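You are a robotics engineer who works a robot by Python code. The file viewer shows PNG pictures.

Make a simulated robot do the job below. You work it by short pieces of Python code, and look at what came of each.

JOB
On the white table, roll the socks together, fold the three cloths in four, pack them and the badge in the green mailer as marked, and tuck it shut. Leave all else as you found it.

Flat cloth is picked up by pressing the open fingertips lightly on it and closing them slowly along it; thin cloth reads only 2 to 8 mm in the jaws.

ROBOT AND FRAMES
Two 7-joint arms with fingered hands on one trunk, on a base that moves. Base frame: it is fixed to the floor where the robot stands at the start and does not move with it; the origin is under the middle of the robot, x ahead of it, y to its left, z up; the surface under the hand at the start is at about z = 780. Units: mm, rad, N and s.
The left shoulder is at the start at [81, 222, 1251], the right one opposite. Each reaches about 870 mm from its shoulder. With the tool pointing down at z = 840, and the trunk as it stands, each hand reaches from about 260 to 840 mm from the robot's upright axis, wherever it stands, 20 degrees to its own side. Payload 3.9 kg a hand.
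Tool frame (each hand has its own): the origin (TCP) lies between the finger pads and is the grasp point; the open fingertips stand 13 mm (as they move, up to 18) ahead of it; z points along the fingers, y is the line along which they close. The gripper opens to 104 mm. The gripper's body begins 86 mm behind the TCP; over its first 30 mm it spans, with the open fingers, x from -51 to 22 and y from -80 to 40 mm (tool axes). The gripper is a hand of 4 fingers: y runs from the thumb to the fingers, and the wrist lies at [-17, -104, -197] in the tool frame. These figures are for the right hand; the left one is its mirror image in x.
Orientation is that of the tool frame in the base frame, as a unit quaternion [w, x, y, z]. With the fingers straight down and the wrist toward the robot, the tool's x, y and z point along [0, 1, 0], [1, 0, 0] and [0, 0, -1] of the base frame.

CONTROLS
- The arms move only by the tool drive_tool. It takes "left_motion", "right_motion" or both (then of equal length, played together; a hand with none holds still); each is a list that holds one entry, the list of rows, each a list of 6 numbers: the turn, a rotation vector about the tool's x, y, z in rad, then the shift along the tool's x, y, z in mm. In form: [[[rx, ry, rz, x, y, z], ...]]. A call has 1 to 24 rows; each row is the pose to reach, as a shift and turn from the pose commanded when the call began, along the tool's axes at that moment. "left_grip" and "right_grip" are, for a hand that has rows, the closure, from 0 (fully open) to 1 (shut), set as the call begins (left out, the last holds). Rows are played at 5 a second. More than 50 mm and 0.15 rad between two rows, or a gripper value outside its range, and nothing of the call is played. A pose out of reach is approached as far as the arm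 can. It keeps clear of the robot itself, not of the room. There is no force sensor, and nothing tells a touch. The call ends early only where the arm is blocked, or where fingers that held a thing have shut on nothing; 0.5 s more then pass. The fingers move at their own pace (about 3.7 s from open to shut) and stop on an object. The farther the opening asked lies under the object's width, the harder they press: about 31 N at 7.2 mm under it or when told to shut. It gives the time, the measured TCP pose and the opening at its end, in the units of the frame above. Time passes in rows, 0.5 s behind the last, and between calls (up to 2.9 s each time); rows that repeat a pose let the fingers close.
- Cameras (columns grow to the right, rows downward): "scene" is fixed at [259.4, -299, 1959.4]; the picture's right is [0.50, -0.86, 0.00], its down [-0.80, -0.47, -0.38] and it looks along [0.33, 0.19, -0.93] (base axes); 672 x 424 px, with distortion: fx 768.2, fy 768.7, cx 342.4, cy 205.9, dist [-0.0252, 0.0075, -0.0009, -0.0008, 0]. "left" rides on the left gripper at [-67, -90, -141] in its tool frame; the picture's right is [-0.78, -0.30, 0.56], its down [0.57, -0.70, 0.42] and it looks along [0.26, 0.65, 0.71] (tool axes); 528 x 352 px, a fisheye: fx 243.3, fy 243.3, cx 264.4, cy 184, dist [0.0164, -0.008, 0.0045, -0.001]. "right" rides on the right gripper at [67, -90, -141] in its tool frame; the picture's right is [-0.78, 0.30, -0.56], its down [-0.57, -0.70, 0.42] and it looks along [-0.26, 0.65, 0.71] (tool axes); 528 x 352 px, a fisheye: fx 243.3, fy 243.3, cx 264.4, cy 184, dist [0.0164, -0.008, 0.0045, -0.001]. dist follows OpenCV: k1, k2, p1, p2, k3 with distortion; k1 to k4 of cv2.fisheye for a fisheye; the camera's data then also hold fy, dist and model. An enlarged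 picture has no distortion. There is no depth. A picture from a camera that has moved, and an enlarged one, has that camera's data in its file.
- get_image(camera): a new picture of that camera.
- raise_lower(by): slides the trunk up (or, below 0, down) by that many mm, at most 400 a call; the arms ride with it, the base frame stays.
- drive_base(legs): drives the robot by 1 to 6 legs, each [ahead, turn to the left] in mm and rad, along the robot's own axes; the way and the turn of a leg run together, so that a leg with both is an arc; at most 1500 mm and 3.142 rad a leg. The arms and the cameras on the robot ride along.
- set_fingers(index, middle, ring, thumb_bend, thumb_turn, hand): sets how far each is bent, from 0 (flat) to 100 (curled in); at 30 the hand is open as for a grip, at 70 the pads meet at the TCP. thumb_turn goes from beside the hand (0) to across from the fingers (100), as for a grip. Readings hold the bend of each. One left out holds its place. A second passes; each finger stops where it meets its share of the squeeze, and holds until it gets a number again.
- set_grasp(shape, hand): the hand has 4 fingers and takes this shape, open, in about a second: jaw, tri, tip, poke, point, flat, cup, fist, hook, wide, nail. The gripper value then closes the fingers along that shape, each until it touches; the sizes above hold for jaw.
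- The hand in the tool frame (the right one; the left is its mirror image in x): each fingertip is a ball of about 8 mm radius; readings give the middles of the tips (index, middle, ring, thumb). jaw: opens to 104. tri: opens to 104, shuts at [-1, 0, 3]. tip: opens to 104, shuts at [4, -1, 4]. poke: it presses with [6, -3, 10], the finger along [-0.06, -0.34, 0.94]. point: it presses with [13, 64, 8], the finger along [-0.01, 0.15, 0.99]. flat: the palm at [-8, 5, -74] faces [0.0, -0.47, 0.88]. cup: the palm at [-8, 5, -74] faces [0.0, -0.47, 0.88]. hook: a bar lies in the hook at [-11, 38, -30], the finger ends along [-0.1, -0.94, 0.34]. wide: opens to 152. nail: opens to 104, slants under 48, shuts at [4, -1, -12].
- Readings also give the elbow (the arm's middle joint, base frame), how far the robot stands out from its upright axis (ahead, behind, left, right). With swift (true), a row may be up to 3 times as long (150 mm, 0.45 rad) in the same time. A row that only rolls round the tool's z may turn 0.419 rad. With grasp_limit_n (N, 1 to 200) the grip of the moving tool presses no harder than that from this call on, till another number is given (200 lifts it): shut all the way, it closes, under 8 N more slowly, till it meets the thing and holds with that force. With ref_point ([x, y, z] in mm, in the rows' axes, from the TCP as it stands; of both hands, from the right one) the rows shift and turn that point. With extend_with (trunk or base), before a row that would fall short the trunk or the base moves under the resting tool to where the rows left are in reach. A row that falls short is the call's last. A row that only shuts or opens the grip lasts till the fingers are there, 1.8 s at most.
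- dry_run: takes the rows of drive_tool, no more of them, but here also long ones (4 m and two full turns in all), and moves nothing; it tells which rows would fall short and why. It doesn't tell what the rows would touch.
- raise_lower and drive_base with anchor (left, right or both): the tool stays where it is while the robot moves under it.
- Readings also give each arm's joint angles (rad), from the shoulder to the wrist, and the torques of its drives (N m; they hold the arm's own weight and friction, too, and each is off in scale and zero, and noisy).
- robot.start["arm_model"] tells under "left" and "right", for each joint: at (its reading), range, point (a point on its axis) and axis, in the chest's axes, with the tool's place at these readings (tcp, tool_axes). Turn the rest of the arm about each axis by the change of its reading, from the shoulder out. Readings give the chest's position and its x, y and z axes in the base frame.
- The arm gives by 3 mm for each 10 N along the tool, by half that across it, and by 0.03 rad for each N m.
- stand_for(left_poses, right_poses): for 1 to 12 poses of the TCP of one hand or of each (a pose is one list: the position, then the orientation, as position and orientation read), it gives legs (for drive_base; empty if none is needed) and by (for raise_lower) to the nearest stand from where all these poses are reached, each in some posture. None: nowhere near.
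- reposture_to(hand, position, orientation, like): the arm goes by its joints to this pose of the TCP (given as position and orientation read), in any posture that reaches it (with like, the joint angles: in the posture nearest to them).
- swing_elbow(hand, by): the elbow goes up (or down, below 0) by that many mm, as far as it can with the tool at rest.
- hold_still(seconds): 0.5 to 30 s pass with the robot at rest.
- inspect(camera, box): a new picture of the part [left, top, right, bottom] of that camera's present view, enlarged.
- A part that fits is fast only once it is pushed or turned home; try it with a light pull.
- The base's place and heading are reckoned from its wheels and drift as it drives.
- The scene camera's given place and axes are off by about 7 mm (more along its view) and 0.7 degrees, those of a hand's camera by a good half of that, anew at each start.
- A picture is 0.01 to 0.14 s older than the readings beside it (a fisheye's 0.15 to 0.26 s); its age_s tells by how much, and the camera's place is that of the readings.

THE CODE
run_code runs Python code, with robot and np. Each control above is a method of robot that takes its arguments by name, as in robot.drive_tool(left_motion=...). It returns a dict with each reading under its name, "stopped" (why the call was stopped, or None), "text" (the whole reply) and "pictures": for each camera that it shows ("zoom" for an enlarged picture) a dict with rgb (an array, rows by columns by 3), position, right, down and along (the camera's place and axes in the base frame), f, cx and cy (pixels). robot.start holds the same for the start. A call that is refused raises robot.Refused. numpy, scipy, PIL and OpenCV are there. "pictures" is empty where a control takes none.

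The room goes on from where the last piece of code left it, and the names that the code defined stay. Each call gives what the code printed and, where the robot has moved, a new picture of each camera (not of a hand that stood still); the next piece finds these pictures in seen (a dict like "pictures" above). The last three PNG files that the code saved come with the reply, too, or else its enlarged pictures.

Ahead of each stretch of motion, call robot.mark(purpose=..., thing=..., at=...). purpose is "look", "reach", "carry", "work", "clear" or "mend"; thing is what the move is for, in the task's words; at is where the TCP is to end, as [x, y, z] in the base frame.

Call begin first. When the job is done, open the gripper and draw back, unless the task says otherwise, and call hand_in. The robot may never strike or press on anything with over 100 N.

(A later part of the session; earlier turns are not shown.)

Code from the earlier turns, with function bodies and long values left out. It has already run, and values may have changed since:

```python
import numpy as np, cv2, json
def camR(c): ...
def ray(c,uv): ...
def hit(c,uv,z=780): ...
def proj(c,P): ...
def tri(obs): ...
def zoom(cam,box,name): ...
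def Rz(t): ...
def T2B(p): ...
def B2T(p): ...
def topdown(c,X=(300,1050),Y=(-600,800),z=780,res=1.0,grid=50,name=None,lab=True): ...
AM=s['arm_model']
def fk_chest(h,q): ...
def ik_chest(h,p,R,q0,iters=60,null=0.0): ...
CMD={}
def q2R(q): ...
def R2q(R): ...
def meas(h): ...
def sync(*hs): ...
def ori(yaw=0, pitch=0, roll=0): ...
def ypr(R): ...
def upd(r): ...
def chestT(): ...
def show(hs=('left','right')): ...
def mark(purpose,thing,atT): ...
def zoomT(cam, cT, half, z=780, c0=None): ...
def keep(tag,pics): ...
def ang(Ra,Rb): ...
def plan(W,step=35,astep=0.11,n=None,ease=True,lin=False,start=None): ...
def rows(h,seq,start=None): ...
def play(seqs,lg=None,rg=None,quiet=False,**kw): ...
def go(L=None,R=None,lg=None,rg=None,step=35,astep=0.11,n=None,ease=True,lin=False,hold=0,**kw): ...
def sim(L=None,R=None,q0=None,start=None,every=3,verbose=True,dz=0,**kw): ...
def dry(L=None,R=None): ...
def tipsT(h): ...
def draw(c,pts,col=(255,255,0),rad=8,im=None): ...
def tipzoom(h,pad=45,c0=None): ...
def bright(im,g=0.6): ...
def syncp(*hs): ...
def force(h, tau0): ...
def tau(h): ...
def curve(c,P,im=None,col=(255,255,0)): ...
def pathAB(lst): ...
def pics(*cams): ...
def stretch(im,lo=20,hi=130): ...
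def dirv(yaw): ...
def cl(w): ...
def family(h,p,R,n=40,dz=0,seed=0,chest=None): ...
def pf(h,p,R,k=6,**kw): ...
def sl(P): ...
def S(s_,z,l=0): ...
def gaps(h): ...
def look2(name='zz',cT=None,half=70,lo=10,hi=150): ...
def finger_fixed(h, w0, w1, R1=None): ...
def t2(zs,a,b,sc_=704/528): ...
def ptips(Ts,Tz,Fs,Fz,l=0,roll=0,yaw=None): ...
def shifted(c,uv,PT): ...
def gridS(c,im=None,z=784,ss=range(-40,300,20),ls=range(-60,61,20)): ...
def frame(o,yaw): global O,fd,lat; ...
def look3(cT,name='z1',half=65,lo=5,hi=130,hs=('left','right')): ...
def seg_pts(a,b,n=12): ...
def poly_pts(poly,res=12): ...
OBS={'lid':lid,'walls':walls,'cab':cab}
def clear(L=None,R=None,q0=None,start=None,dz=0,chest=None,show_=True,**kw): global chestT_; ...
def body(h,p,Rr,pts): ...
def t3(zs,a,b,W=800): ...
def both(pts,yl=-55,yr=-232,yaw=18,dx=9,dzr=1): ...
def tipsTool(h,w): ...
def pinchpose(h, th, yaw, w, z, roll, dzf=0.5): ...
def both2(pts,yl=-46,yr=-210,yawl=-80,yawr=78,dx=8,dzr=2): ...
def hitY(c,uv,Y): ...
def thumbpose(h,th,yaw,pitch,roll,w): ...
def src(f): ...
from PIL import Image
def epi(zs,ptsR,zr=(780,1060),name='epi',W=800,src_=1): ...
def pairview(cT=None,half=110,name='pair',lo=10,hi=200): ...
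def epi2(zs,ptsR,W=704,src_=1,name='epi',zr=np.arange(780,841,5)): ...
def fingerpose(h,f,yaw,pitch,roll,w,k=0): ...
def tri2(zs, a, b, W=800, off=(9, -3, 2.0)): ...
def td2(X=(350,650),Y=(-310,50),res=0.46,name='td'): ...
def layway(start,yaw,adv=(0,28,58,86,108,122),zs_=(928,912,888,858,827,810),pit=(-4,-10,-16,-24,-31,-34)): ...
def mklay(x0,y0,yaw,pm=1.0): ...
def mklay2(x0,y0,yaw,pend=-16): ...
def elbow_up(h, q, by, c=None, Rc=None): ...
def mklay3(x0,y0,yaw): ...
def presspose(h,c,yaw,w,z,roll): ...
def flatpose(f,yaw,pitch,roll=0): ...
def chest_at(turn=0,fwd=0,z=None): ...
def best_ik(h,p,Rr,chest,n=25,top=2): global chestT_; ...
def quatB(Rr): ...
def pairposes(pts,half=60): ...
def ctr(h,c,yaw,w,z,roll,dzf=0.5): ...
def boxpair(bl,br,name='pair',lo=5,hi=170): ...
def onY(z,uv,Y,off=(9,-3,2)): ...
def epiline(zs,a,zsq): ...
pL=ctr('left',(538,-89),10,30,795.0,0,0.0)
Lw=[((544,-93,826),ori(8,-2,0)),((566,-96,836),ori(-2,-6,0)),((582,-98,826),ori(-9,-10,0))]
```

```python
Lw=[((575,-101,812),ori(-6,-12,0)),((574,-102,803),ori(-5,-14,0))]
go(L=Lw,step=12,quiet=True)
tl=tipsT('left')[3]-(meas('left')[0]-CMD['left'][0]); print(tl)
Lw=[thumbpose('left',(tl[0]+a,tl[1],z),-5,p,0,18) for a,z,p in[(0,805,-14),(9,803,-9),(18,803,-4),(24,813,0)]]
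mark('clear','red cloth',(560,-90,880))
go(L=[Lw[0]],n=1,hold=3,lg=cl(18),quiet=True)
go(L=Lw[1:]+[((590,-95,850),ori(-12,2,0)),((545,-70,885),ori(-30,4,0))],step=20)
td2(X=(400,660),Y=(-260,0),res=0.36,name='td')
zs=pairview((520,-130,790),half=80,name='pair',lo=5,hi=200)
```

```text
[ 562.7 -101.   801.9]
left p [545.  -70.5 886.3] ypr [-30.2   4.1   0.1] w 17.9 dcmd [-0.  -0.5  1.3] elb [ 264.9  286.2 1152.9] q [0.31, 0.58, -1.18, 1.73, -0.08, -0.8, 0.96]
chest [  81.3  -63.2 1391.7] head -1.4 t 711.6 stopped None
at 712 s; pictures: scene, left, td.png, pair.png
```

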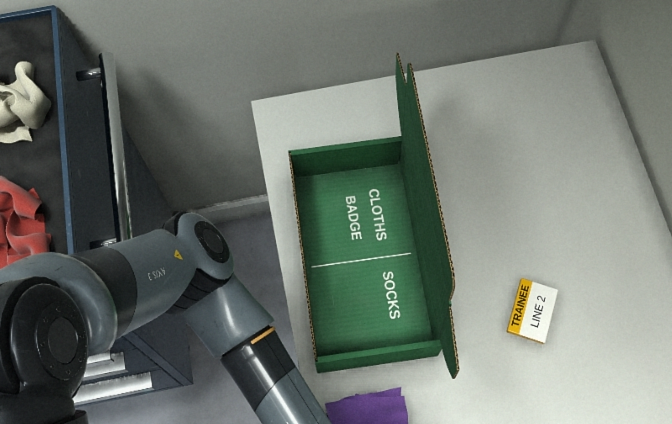

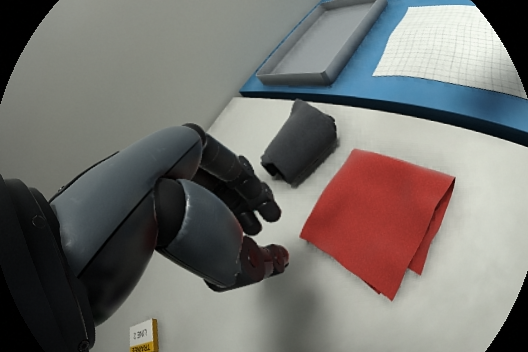

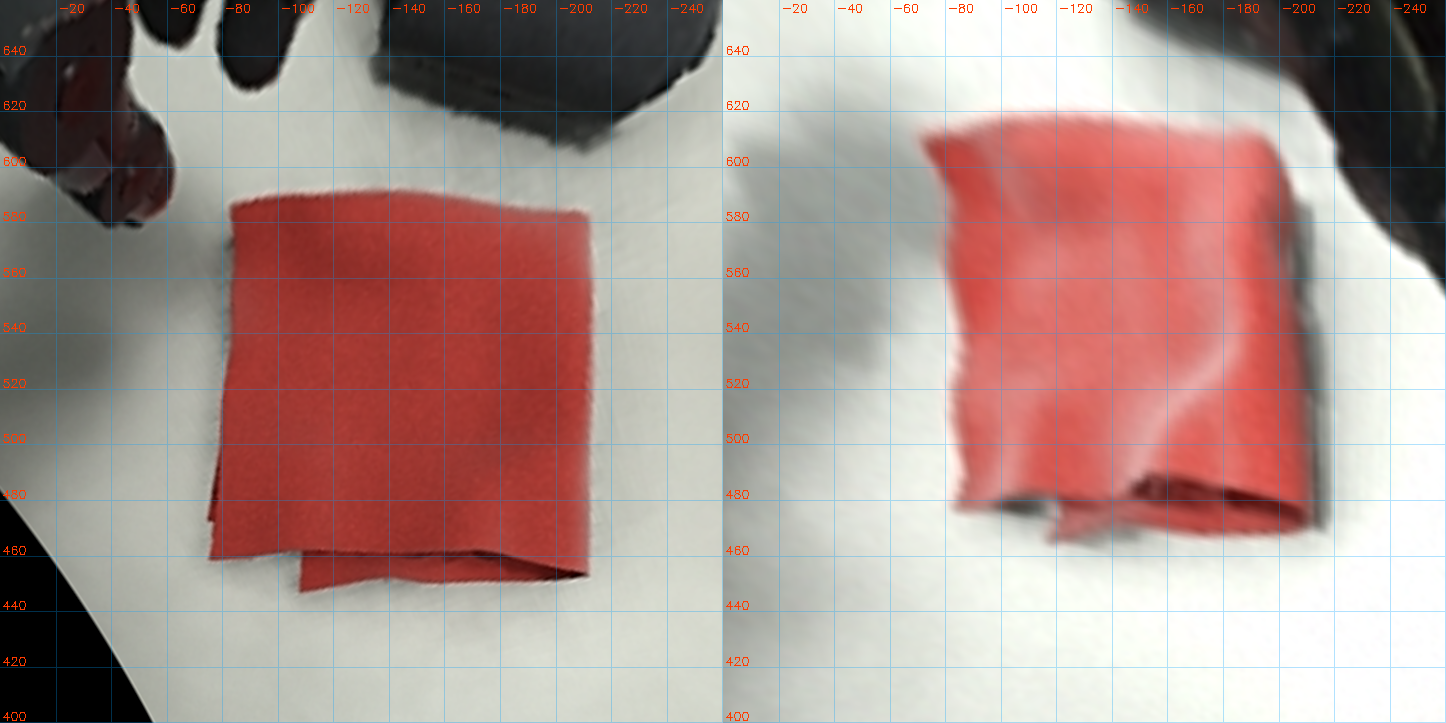

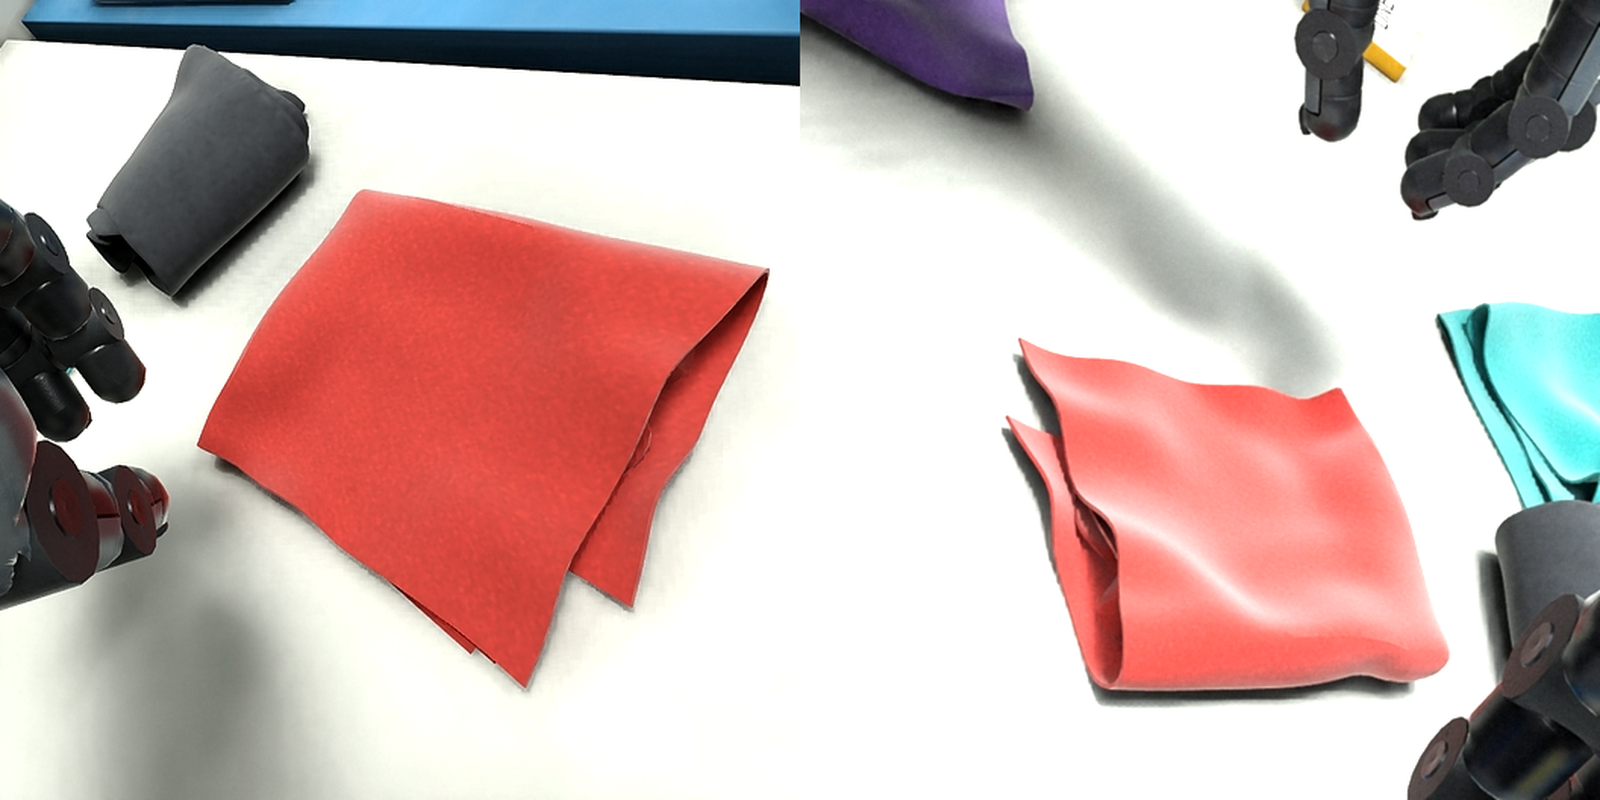

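```python
print(np.round(AM['left']['range'],2).tolist())
ob=OBS['lid']; 
for z0 in (870,950,1000,1040,1080,1120):
    m=np.abs(ob[:,2]-z0)<12; 
    for y0 in (230,450,560):
        mm=m&(np.abs(ob[:,1]-y0)<15)
        print(z0,y0,ob[mm,0].mean().round() if mm.any() else None,end=' | ')
    print()
for z in (1392,1280):
    ch=chest_at(0,0,z)
    for p,R_ in [((480,560,960),ori(-93,0,0)),((480,510,925),ori(-93,0,0)),((480,440,870),ori(-93,-10,0)),((478,388,810),ori(-93,-18,0)),((400,452,930),ori(-3,0,0)),((525,452,812),ori(-3,6,0))]:
        print(z,p,ypr(R_),best_ik('left',p,R_,ch,n=20,top=2))
```

```text
[[-1.15, 2.97], [-0.4, 2.57], [-2.57, 2.57], [0.03, 2.51], [-2.86, 2.86], [-2.01, 2.01], [-3.0, 3.0]]
870 230 566.0 | 870 450 577.0 | 870 560 None | 
950 230 563.0 | 950 450 574.0 | 950 560 None | 
1000 230 562.0 | 1000 450 572.0 | 1000 560 None | 
1040 230 560.0 | 1040 450 570.0 | 1040 560 576.0 | 
1080 230 559.0 | 1080 450 569.0 | 1080 560 None | 
1120 230 556.0 | 1120 450 568.0 | 1120 560 None | 
1392 (480, 560, 960) [-93.  -0.   0.] []
1392 (480, 510, 925) [-93.  -0.   0.] [(0.52, [0.46, 1.2, -0.8, 0.74, 2.16, -1.49, -2.24], {'lid': 31, 'walls': 47, 'cab': 273}, [278.0, 408.0, 1298.0]), (0.48, [0.73, 1.2, -2.07, 0.51, 0.05, 1.44, 0.4], {'lid': 31, 'walls': 47, 'cab': 273}, [298.0, 401.0, 1308.0])]
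1392 (480, 440, 870) [-93. -10.  -0.] [(0.87, [0.31, 1.24, -1.03, 0.9, -0.88, 1.1, 0.82], {'lid': 9, 'walls': 50, 'cab': 254}, [241.0, 417.0, 1288.0]), (0.87, [0.34, 1.26, -1.11, 0.91, -0.83, 1.08, 0.8], {'lid': 9, 'walls': 50, 'cab': 254}, [245.0, 418.0, 1293.0])]
1392 (478, 388, 810) [-93. -18.   0.] [(1.13, [0.29, 1.18, -0.96, 1.39, 1.69, -0.86, -1.63], {'lid': 13, 'walls': 48, 'cab': 238}, [242.0, 410.0, 1273.0]), (1.01, [0.54, 1.21, -1.55, 1.04, -0.74, 0.73, 0.91], {'lid': 13, 'walls': 48, 'cab': 238}, [277.0, 406.0, 1294.0])]
1392 (400, 452, 930) [-3. -0.  0.] [(0.52, [-0.63, 0.46, 0.44, 1.96, 0.95, -0.95, -0.49], {'lid': 119, 'walls': 51, 'cab': 113}, [2.0, 288.0, 1179.0]), (0.51, [0.32, 1.89, -1.46, 2.0, 2.16, 0.27, -0.5], {'lid': 119, 'walls': 51, 'cab': 184}, [181.0, 441.0, 1457.0])]
1392 (525, 452, 812) [-3.  6. -0.] [(1.03, [-0.12, 1.07, -0.68, 1.26, 0.5, 0.04, 0.64], {'lid': 9, 'walls': 11, 'cab': 164}, [156.0, 403.0, 1236.0]), (1.02, [-0.13, 1.04, -0.65, 1.17, 0.07, 0.11, 1.03], {'lid': 9, 'walls': 11, 'cab': 154}, [154.0, 398.0, 1228.0])]
1280 (480, 560, 960) [-93.  -0.   0.] [(0.37, [0.98, 1.48, -2.11, 0.62, -0.12, 1.64, 0.47], {'lid': 37, 'walls': 84, 'cab': 291}, [284.0, 424.0, 1281.0]), (0.3, [0.67, 1.45, -1.43, 0.53, -0.5, 1.71, 0.57], {'lid': 37, 'walls': 84, 'cab': 275}, [269.0, 428.0, 1252.0])]
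1280 (480, 510, 925) [-93.  -0.   0.] [(0.54, [0.66, 1.56, -1.5, 0.88, -0.43, 1.47, 0.64], {'lid': 31, 'walls': 47, 'cab': 273}, [249.0, 436.0, 1275.0]), (0.51, [0.51, 1.53, -1.25, 0.86, -0.55, 1.5, 0.68], {'lid': 31, 'walls': 47, 'cab': 269}, [241.0, 437.0, 1262.0])]
1280 (480, 440, 870) [-93. -10.  -0.] [(0.94, [0.52, 1.62, -1.33, 1.28, -0.67, 1.07, 0.88], {'lid': 9, 'walls': 50, 'cab': 254}, [230.0, 441.0, 1284.0]), (0.93, [0.48, 1.61, -1.28, 1.28, -0.69, 1.08, 0.89], {'lid': 9, 'walls': 50, 'cab': 254}, [228.0, 441.0, 1281.0])]
1280 (478, 388, 810) [-93. -18.   0.] [(1.09, [0.31, 1.47, -1.03, 1.37, -1.08, 0.91, 1.19], {'lid': 13, 'walls': 48, 'cab': 229}, [225.0, 438.0, 1238.0]), (0.96, [0.71, 1.54, -1.61, 1.42, -0.81, 0.77, 1.08], {'lid': 13, 'walls': 48, 'cab': 238}, [256.0, 434.0, 1274.0])]
1280 (400, 452, 930) [-3. -0.  0.] [(0.49, [-0.66, 0.55, 0.76, 1.86, -1.89, 1.15, 2.43], {'lid': 119, 'walls': 51, 'cab': 36}, [-5.0, 315.0, 1090.0]), (0.44, [-0.27, 0.16, 1.08, 1.92, -2.26, 1.56, 2.19], {'lid': 119, 'walls': 51, 'cab': 16}, [88.0, 229.0, 1006.0])]
1280 (525, 452, 812) [-3.  6. -0.] [(0.8, [-0.35, 1.34, -0.45, 1.47, -0.46, 0.1, 1.74], {'lid': 9, 'walls': 11, 'cab': 131}, [127.0, 437.0, 1203.0]), (0.76, [-0.39, 0.74, 0.17, 1.72, 0.96, -0.69, -0.27], {'lid': 9, 'walls': 11, 'cab': 38}, [81.0, 355.0, 1079.0])]
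at 712 s; pictures: none, as the robot has not moved
```

```python
pL=pinchpose('left',(515,-174),-90,36,786.5,0,0.0)
print(pL[0],ypr(pL[1])); print((tipsTool('left',36)@pL[1].T+pL[0]).round(1))
Lw=[((525,-160,865),ori(-70,2,0)),(pL[0]+[0,0,30],pL[1])]
r=clear(L=Lw+[pL])
mark('reach','red cloth',pL[0])
go(L=Lw,lg=cl(36))
td2(X=(400,660),Y=(-300,-40),res=0.36,name='td')
zs=pairview((515,-195,795),half=65,name='pair',lo=5,hi=200)
```

```text
[ 515.  -200.3  790.2] [-90.    1.1   0. ]
[[ 506.1 -226.   787.4]
 [ 526.5 -226.4  786.5]
 [ 547.  -225.3  790.4]
 [ 515.  -174.   786.5]]
left n 12 ikerr 0.2 margin 0.54 (2, 11) {'lid': (90, 'elbow', 7), 'walls': (188, 'fore1', 0), 'cab': (212, 'upper', 0)} q [1.05, 0.14, -1.9, 1.09, 1.72, -0.22, -0.6] elb [ 412.   123.1 1237.5]
arms (104, 'fing', 'fing', 9)
left p [ 514.4 -202.1  821.8] ypr [-90.1   1.4   0.1] w 35.8 dcmd [-0.6 -1.8  1.6] elb [ 433.6  127.9 1273. ] q [1.19, 0.19, -2.03, 1.26, 1.52, -0.11, -0.24]
chest [  81.3  -63.4 1391.5] head -1.4 t 714.9 stopped None
at 715 s; pictures: scene, left, td.png, pair.png
```

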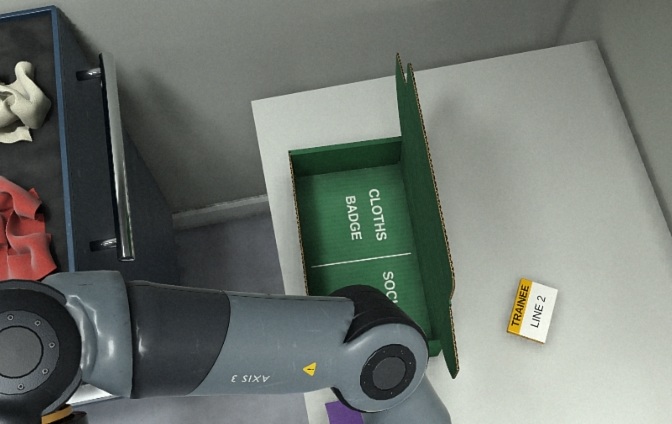

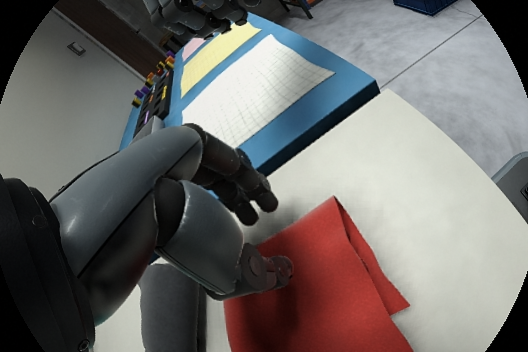

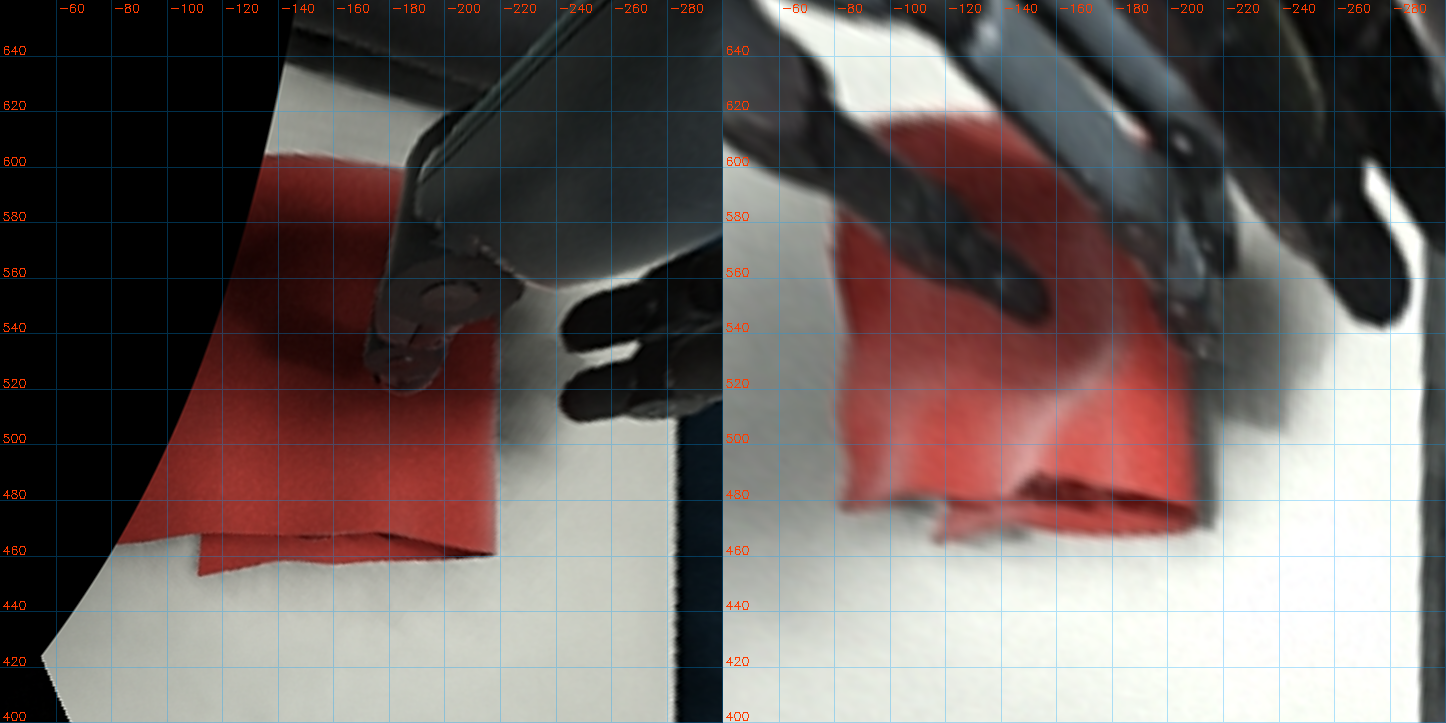

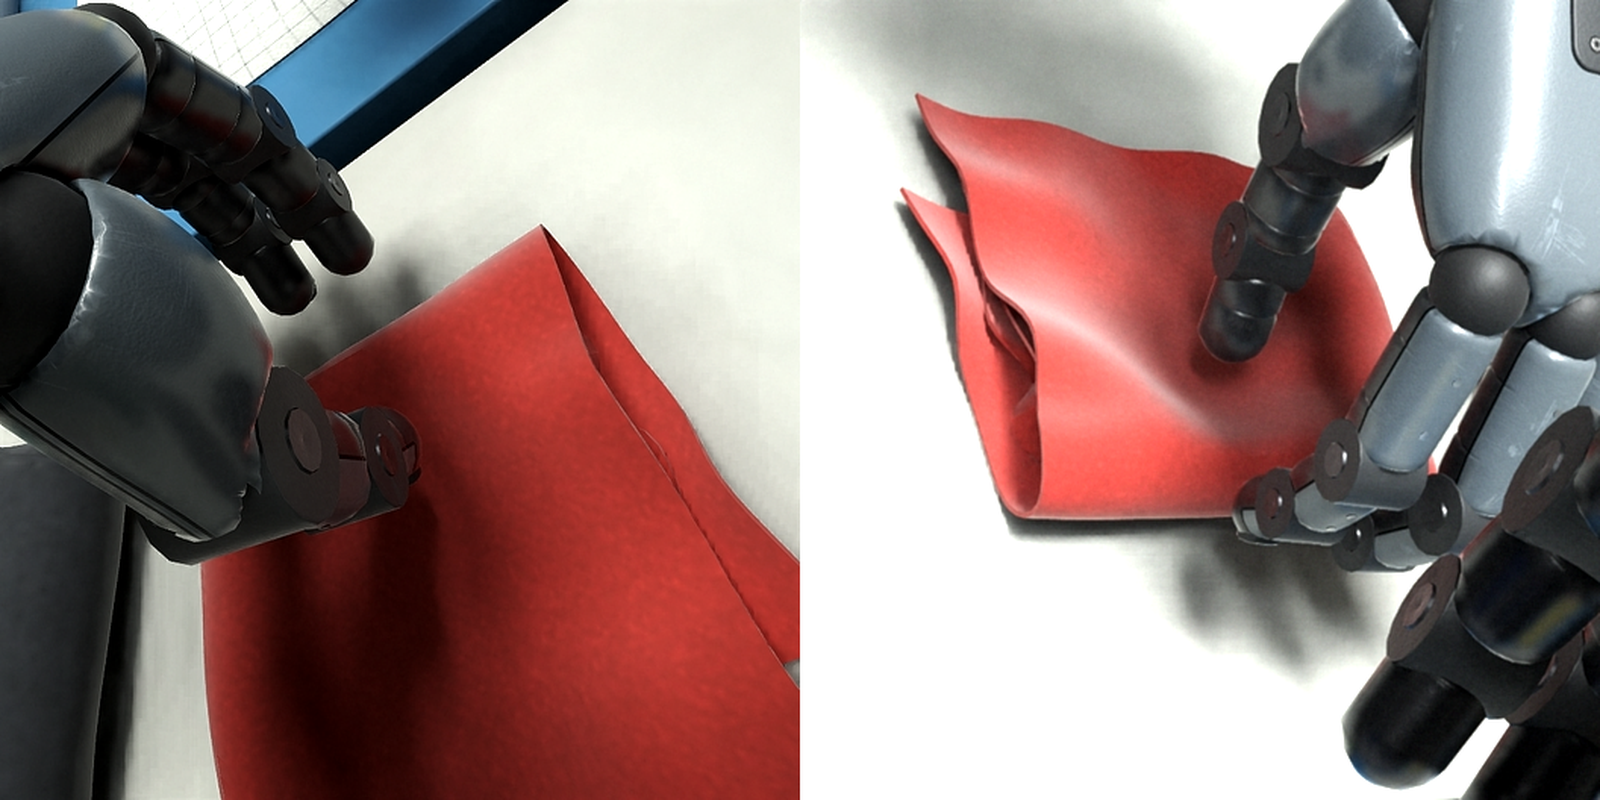

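```python
pL=pinchpose('left',(519,-173),-90,36,787.0,0,-0.6)
go(L=[pL],n=3)
print(tipsT('left').round(1))
zs=pairview((515,-195,795),half=55,name='pair',lo=5,hi=200)
```

```text
left p [ 518.2 -202.2  794.9] ypr [-90.    0.8   0.2] w 36.4 dcmd [-0.8 -2.9  4.5] elb [ 411.6  123.2 1237.9] q [1.04, 0.14, -1.88, 1.09, 1.7, -0.24, -0.59]
chest [  79.5  -63.  1391.5] head -1.4 t 716.0 stopped None
[[ 508.8 -227.3  790.6]
 [ 528.9 -228.2  790.3]
 [ 551.1 -227.6  795.7]
 [ 518.  -175.6  791.5]]
at 716 s; pictures: scene, left, pair.png
```

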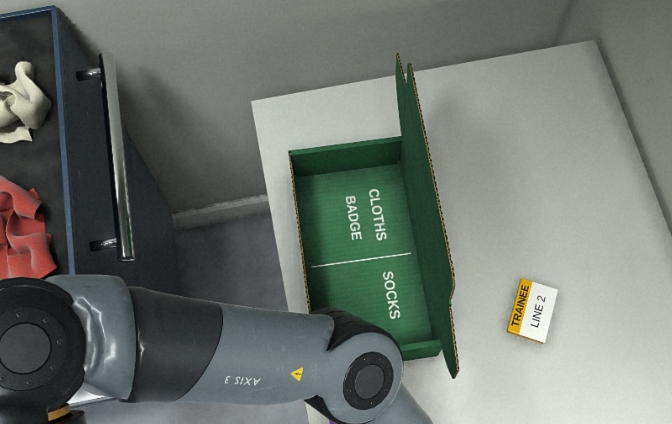

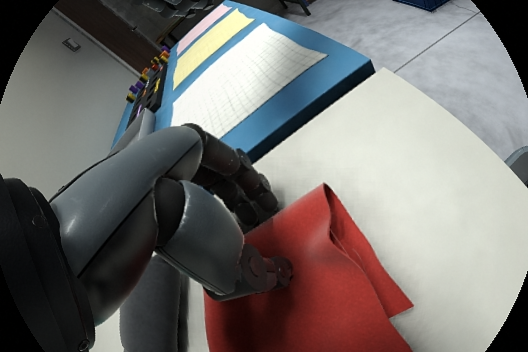

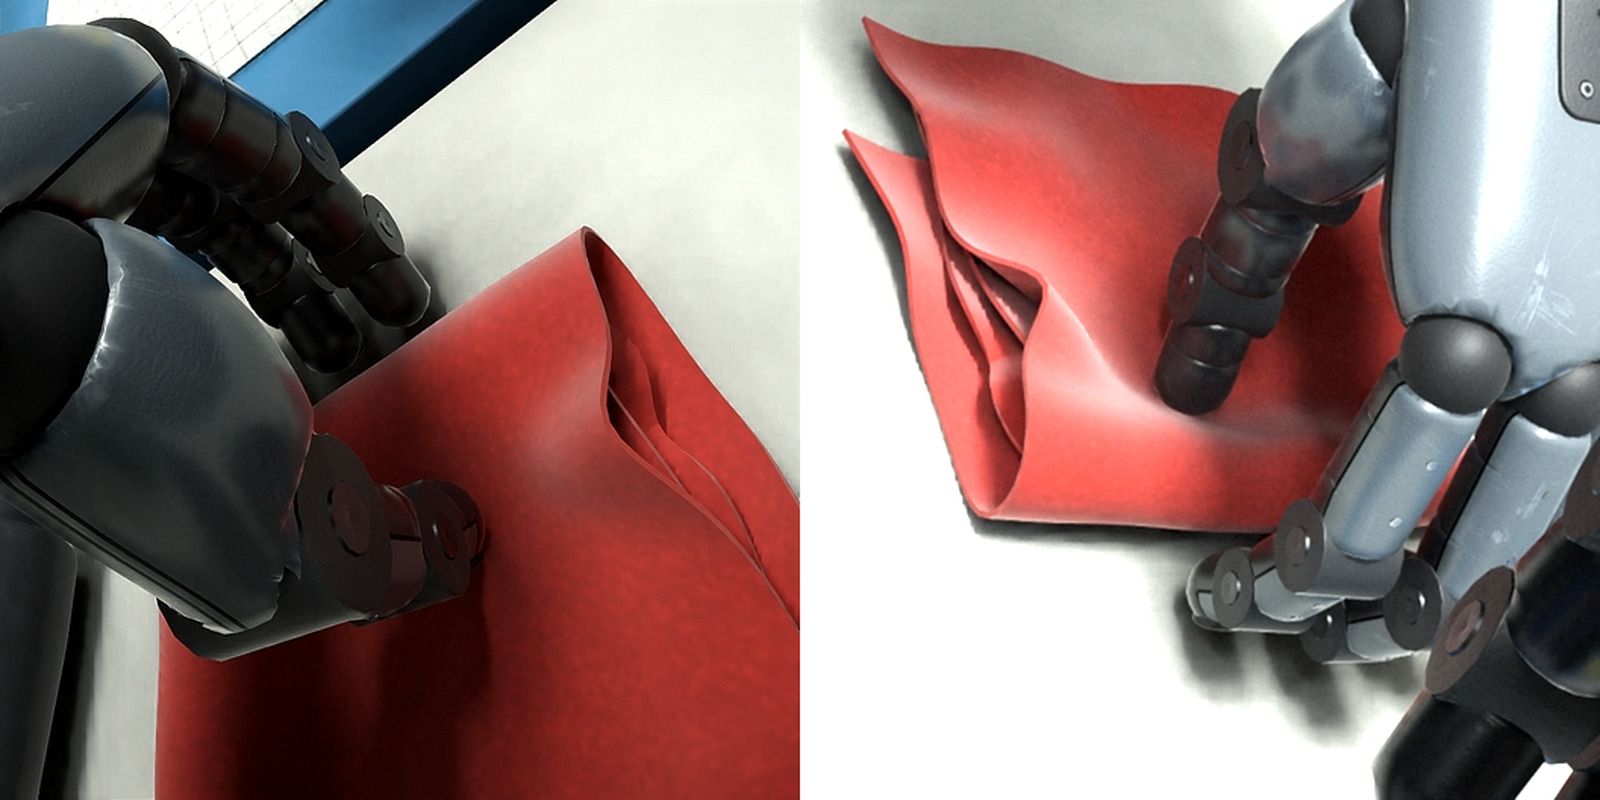

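```python
go(L=[pL],n=1,hold=6,lg=1.0,grasp_limit_n=14)
print(gaps('left'))
zs=pairview((515,-195,800),half=55,name='pair',lo=5,hi=200)
```

```text
left p [ 518.6 -202.3  795. ] ypr [-90.    0.7   0.3] w 0.0 dcmd [-0.4 -2.9  4.6] elb [ 412.5  122.4 1239.1] q [1.05, 0.14, -1.89, 1.09, 1.69, -0.23, -0.57]
chest [  80.   -63.  1391.3] head -1.4 t 719.3 stopped None
[ 3.5  5.8 17.7]
at 719 s; pictures: scene, left, pair.png
```

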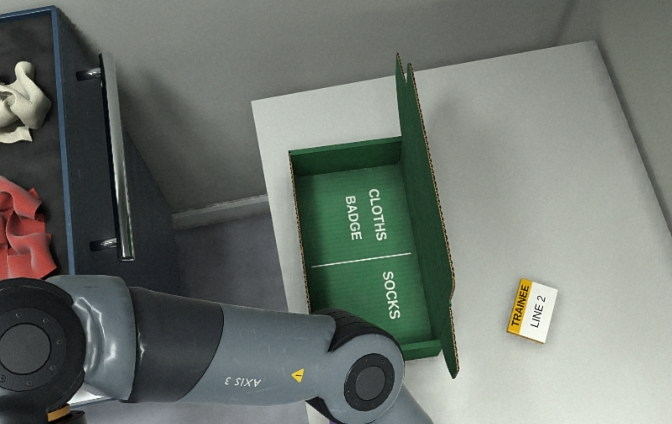

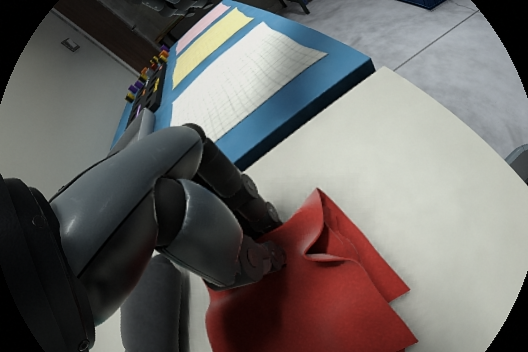

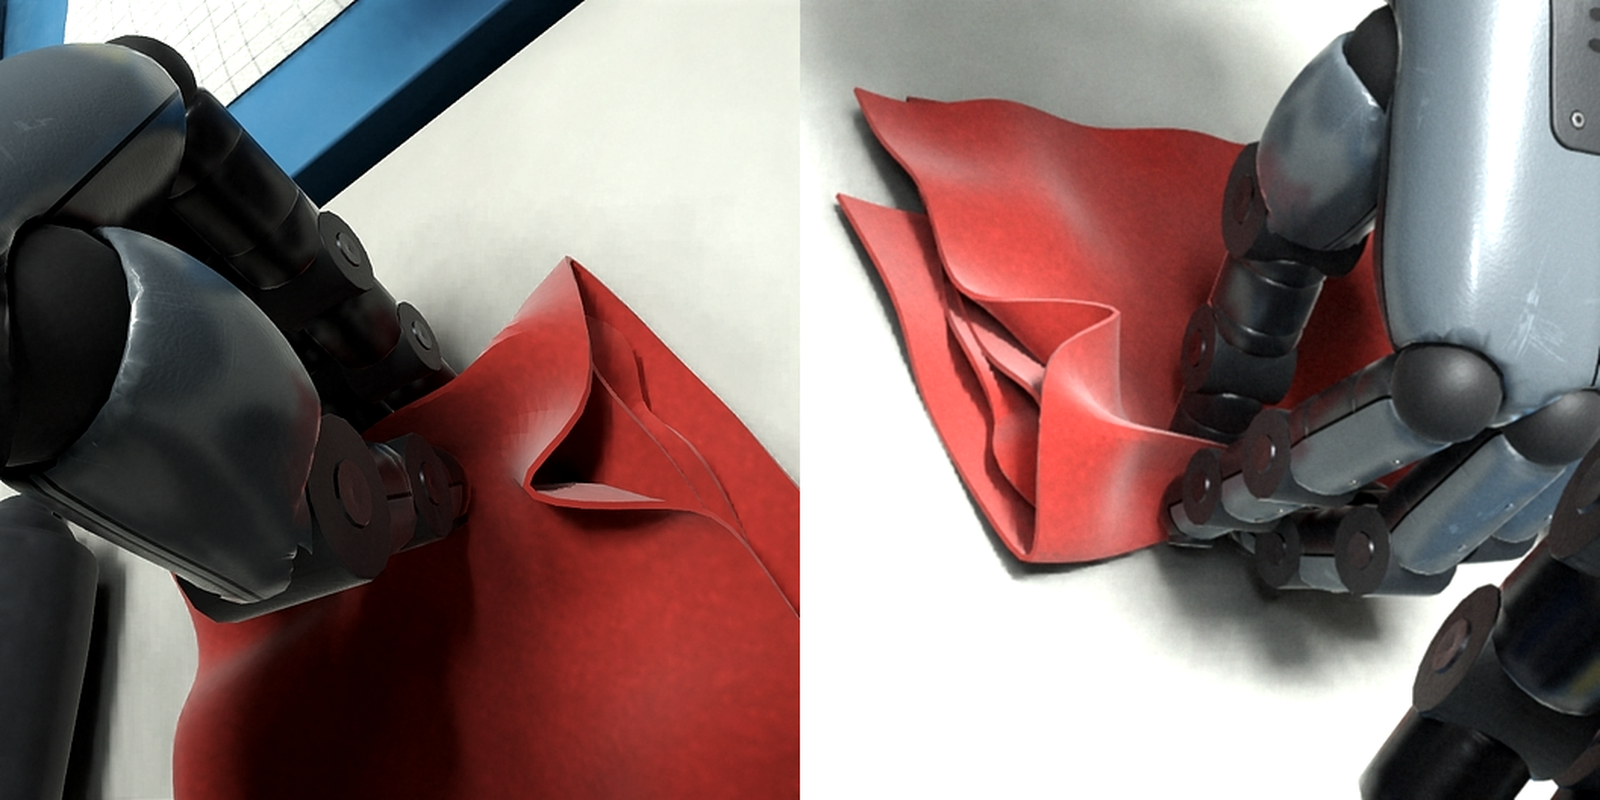

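```python
Lw=[((518,-192,830),ori(-90,0,0)),((512,-160,885),ori(-88,0,0)),((505,-125,935),ori(-85,0,0))]
r=clear(L=Lw)
mark('carry','red cloth',(510,447,812))
go(L=Lw,step=30)
print(gaps('left'))
zs=pairview((505,-125,875),half=80,name='pair',lo=5,hi=200)
```

```text
left n 6 ikerr 0.1 margin 0.49 (3, 1) {'lid': (96, 'elbow', 3), 'walls': (269, 'fore2', 0), 'cab': (410, 'upper', 0)} q [1.18, 0.7, -1.84, 1.85, 0.91, -0.35, 0.26] elb [ 430.3  264.5 1322. ]
arms (108, 'fing', 'fing', 1)
left p [ 505.3 -125.8  936.7] ypr [-84.9   0.1   0. ] w 0.0 dcmd [ 0.3 -0.8  1.7] elb [ 421.   273.9 1305.2] q [1.1, 0.72, -1.75, 1.86, 0.94, -0.42, 0.17]
chest [  81.1  -63.6 1391.4] head -1.4 t 721.8 stopped None
[ 3.2  3.6 15.2]
at 723 s; pictures: scene, left, pair.png
```

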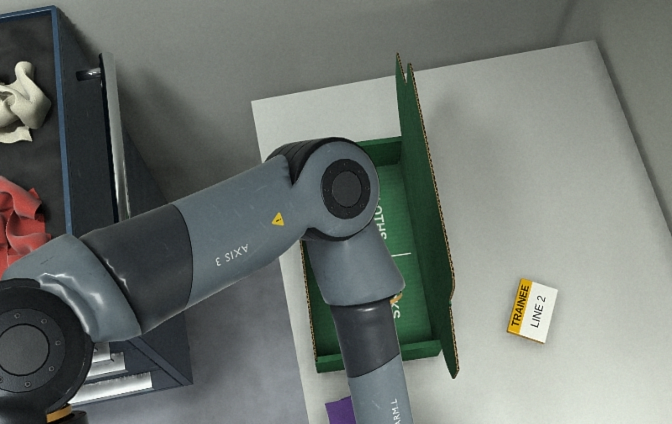

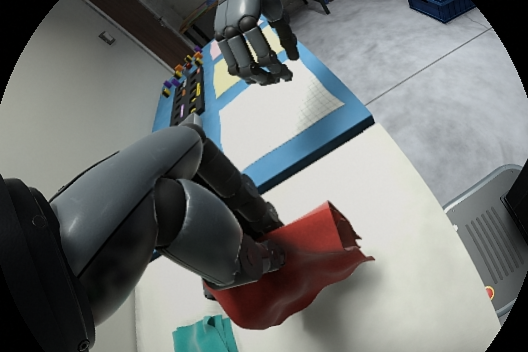

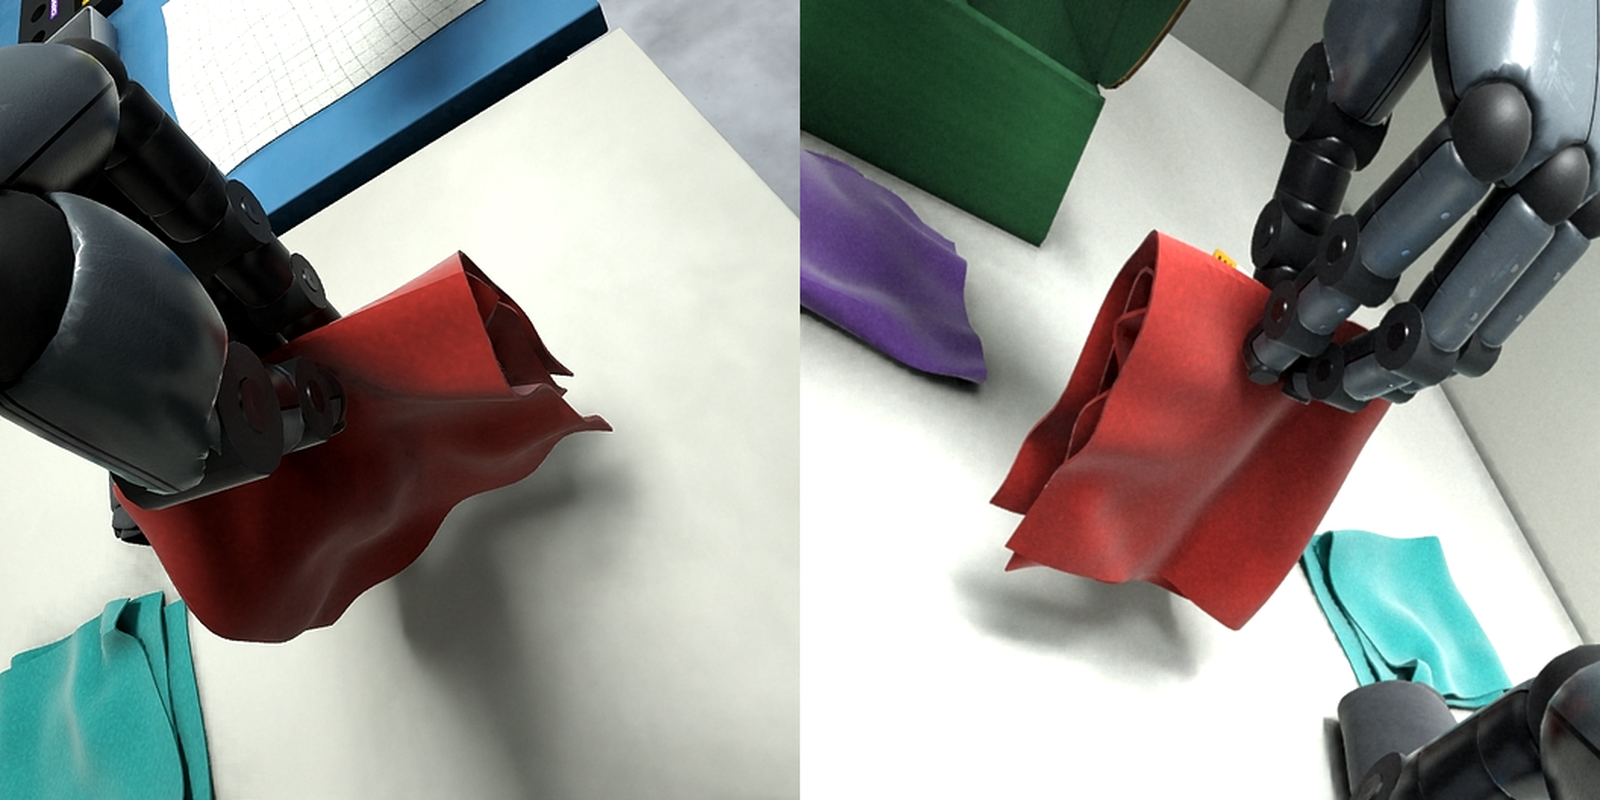

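```python
for a,b in [((611,429),(991,502)),((573,375),(1006,547)),((567,390),(1006,571)),((461,251),(1156,231))]:
    print(tri2(zs,a,b,off=(9,-3,-2)))
print(onY(zs[1],(1240,628),-130))
car=[((480,10,985),ori(-68,0,0)),((452,160,992),ori(-45,0,0)),((430,310,992),ori(-20,0,0)),((372,435,985),ori(-3,0,0))]
r=clear(L=car,step=45)
t=dry(L=car)
st={'left':car[-1],'right':CMD['right']}
comb=[((368,447,940),ori(-3,0,0)),((405,447,936),ori(-3,0,0)),((442,447,924),ori(-3,0,0)),((472,447,900),ori(-3,0,0)),((497,447,868),ori(-3,2,0)),((514,447,835),ori(-3,4,0)),((522,447,808),ori(-3,6,0))]
r2=clear(L=comb,q0=r,start=st,step=24)
```

```text
(array([452.4, -96.1, 830. ]), array([1.8, 1.8]))
(array([ 454.2, -117.1,  829.1]), array([1.1, 1.1]))
(array([ 459.6, -116.5,  817.3]), array([0.8, 0.8]))
(array([ 450.4, -115.1,  948.1]), array([0.2, 0.2]))
[ 563.4 -130.   821.7]
left n 15 ikerr 0.3 margin 0.03 (1, 11) {'lid': (39, 'fing', 6), 'walls': (109, 'thumb', 13), 'cab': (188, 'thumb', 14)} q [-1.12, 1.11, 0.36, 1.81, -1.27, 0.37, 2.33] elb [ -15.8  398.4 1363.1]
arms (160, 'fing', 'fing', 0)
every row is in reach
left fingertips at the last pose, as now bent (base frame): [[568.0, 3.0, 982.0], [582.0, 14.0, 980.0], [595.0, 26.0, 985.0], [564.0, 22.0, 982.0]]
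left n 13 ikerr 0.1 margin 0.09 (1, 0) {'lid': (12, 'fing', 12), 'walls': (14, 'fing', 12), 'cab': (104, 'elbow', 12)} q [-0.2, 0.72, -0.06, 0.97, -1.23, 0.42, 1.8] elb [ 134.2  347.1 1172.1]
arms (468, 'upper', 'upper', 12)
at 723 s; pictures: scene
```

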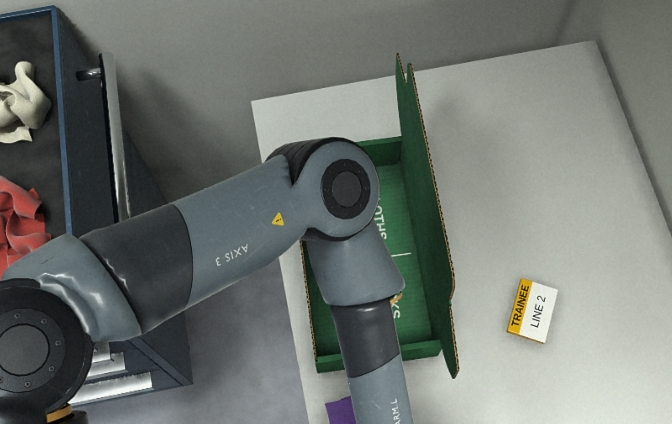

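```python
car=[((482,5,990),ori(-68,0,0)),((455,160,1000),ori(-45,0,0)),((432,310,1000),ori(-20,0,0)),((370,440,995),ori(-3,0,0))]
r=clear(L=car,step=45)
t=dry(L=car)
if 'every row' in t:
    go(L=car,step=45)
    print(gaps('left'))
    P=pics('left','scene')
    topdown(P['left'],X=(300,660),Y=(150,620),z=862,res=0.5,grid=20,name='td')
    topdown(P['scene'],X=(300,660),Y=(150,620),z=862,res=0.5,grid=20,name='sc')
```

```text
left n 15 ikerr 0.2 margin 0.03 (1, 11) {'lid': (37, 'fing', 5), 'walls': (118, 'thumb', 12), 'cab': (192, 'thumb', 14)} q [-1.12, 1.07, 0.41, 1.82, -1.32, 0.44, 2.34] elb [ -24.4  391.8 1357.7]
arms (159, 'fing', 'fing', 0)
every row is in reach
left fingertips at the last pose, as now bent (base frame): [[570.0, 8.0, 992.0], [585.0, 18.0, 990.0], [598.0, 31.0, 995.0], [567.0, 27.0, 992.0]]
left p [370.4 439.2 994.5] ypr [-3.3 -0.  -0.4] w 0.0 dcmd [ 0.4 -0.8 -0.5] elb [ -16.8  399.2 1372. ] q [-1.16, 1.13, 0.39, 1.82, -1.21, 0.38, 2.28]
chest [  81.1  -63.4 1391.6] head -1.4 t 727.0 stopped None
[ 2.8  3.6 15.4]
at 727 s; pictures: scene, left, td.png, sc.png
```

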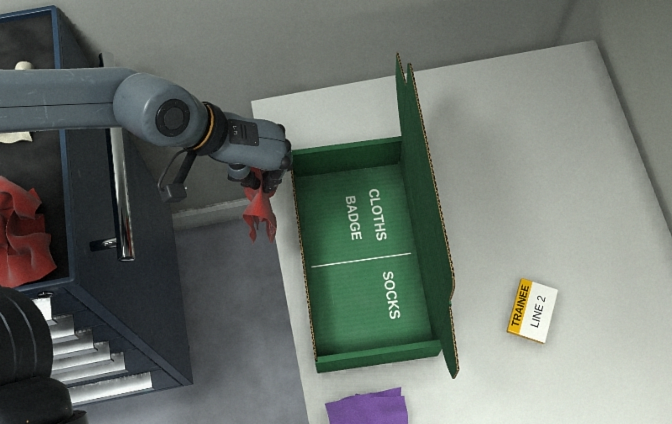

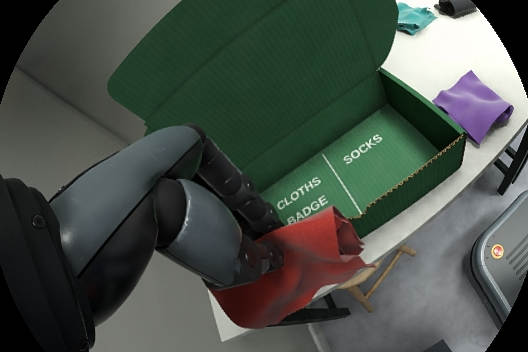

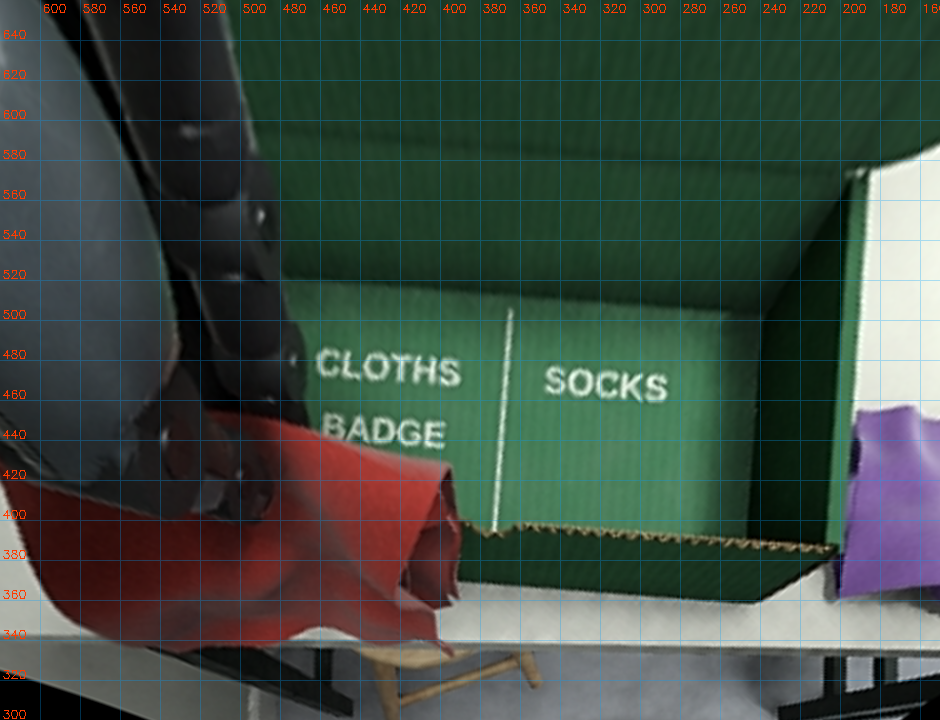

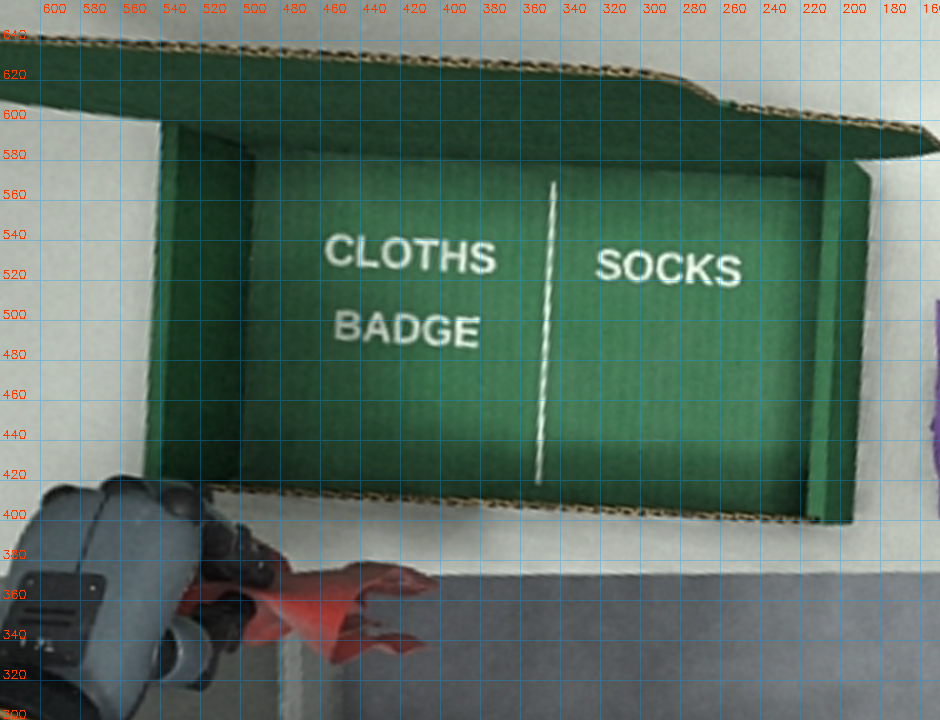

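```python
topdown(P['left'],X=(380,620),Y=(180,560),z=785,res=0.5,grid=20,name='td')
comb=[((374,445,945),ori(-3,0,0)),((410,444,936),ori(-3,0,0)),((447,443,922),ori(-3,0,0)),((478,443,897),ori(-3,0,0))]
r2=clear(L=comb,step=24)
t=dry(L=comb)
if 'every row' in t:
    go(L=comb,step=24)
    P=pics('left','scene')
    a=zoomT('scene',(470,450,860),130,z=860,c0=P['scene'])
    Image.fromarray(stretch(a['rgb'],5,220)).resize((1000,int(1000*a['rgb'].shape[0]/a['rgb'].shape[1])),Image.LANCZOS).save('z1.png')
```

```text
left n 8 ikerr 0.0 margin 0.05 (1, 0) {'lid': (44, 'fing', 7), 'walls': (52, 'thumb', 4), 'cab': (171, 'thumb', 1)} q [-0.47, 1.17, -0.16, 1.41, -1.31, 0.34, 2.38] elb [  92.7  420.6 1282.7]
arms (477, 'upper', 'upper', 1)
every row is in reach
left fingertips at the last pose, as now bent (base frame): [[643.0, -70.0, 894.0], [658.0, -61.0, 892.0], [671.0, -48.0, 897.0], [641.0, -52.0, 894.0]]
left p [479.1 441.7 896.6] ypr [-3.  -0.1 -0.2] w 0.0 dcmd [ 1.1 -1.3 -0.4] elb [  88.5  415.6 1273.1] q [-0.47, 1.12, -0.12, 1.4, -1.38, 0.38, 2.4]
chest [  81.   -63.3 1391.3] head -1.4 t 729.7 stopped None
at 730 s; pictures: scene, left, td.png, z1.png
```

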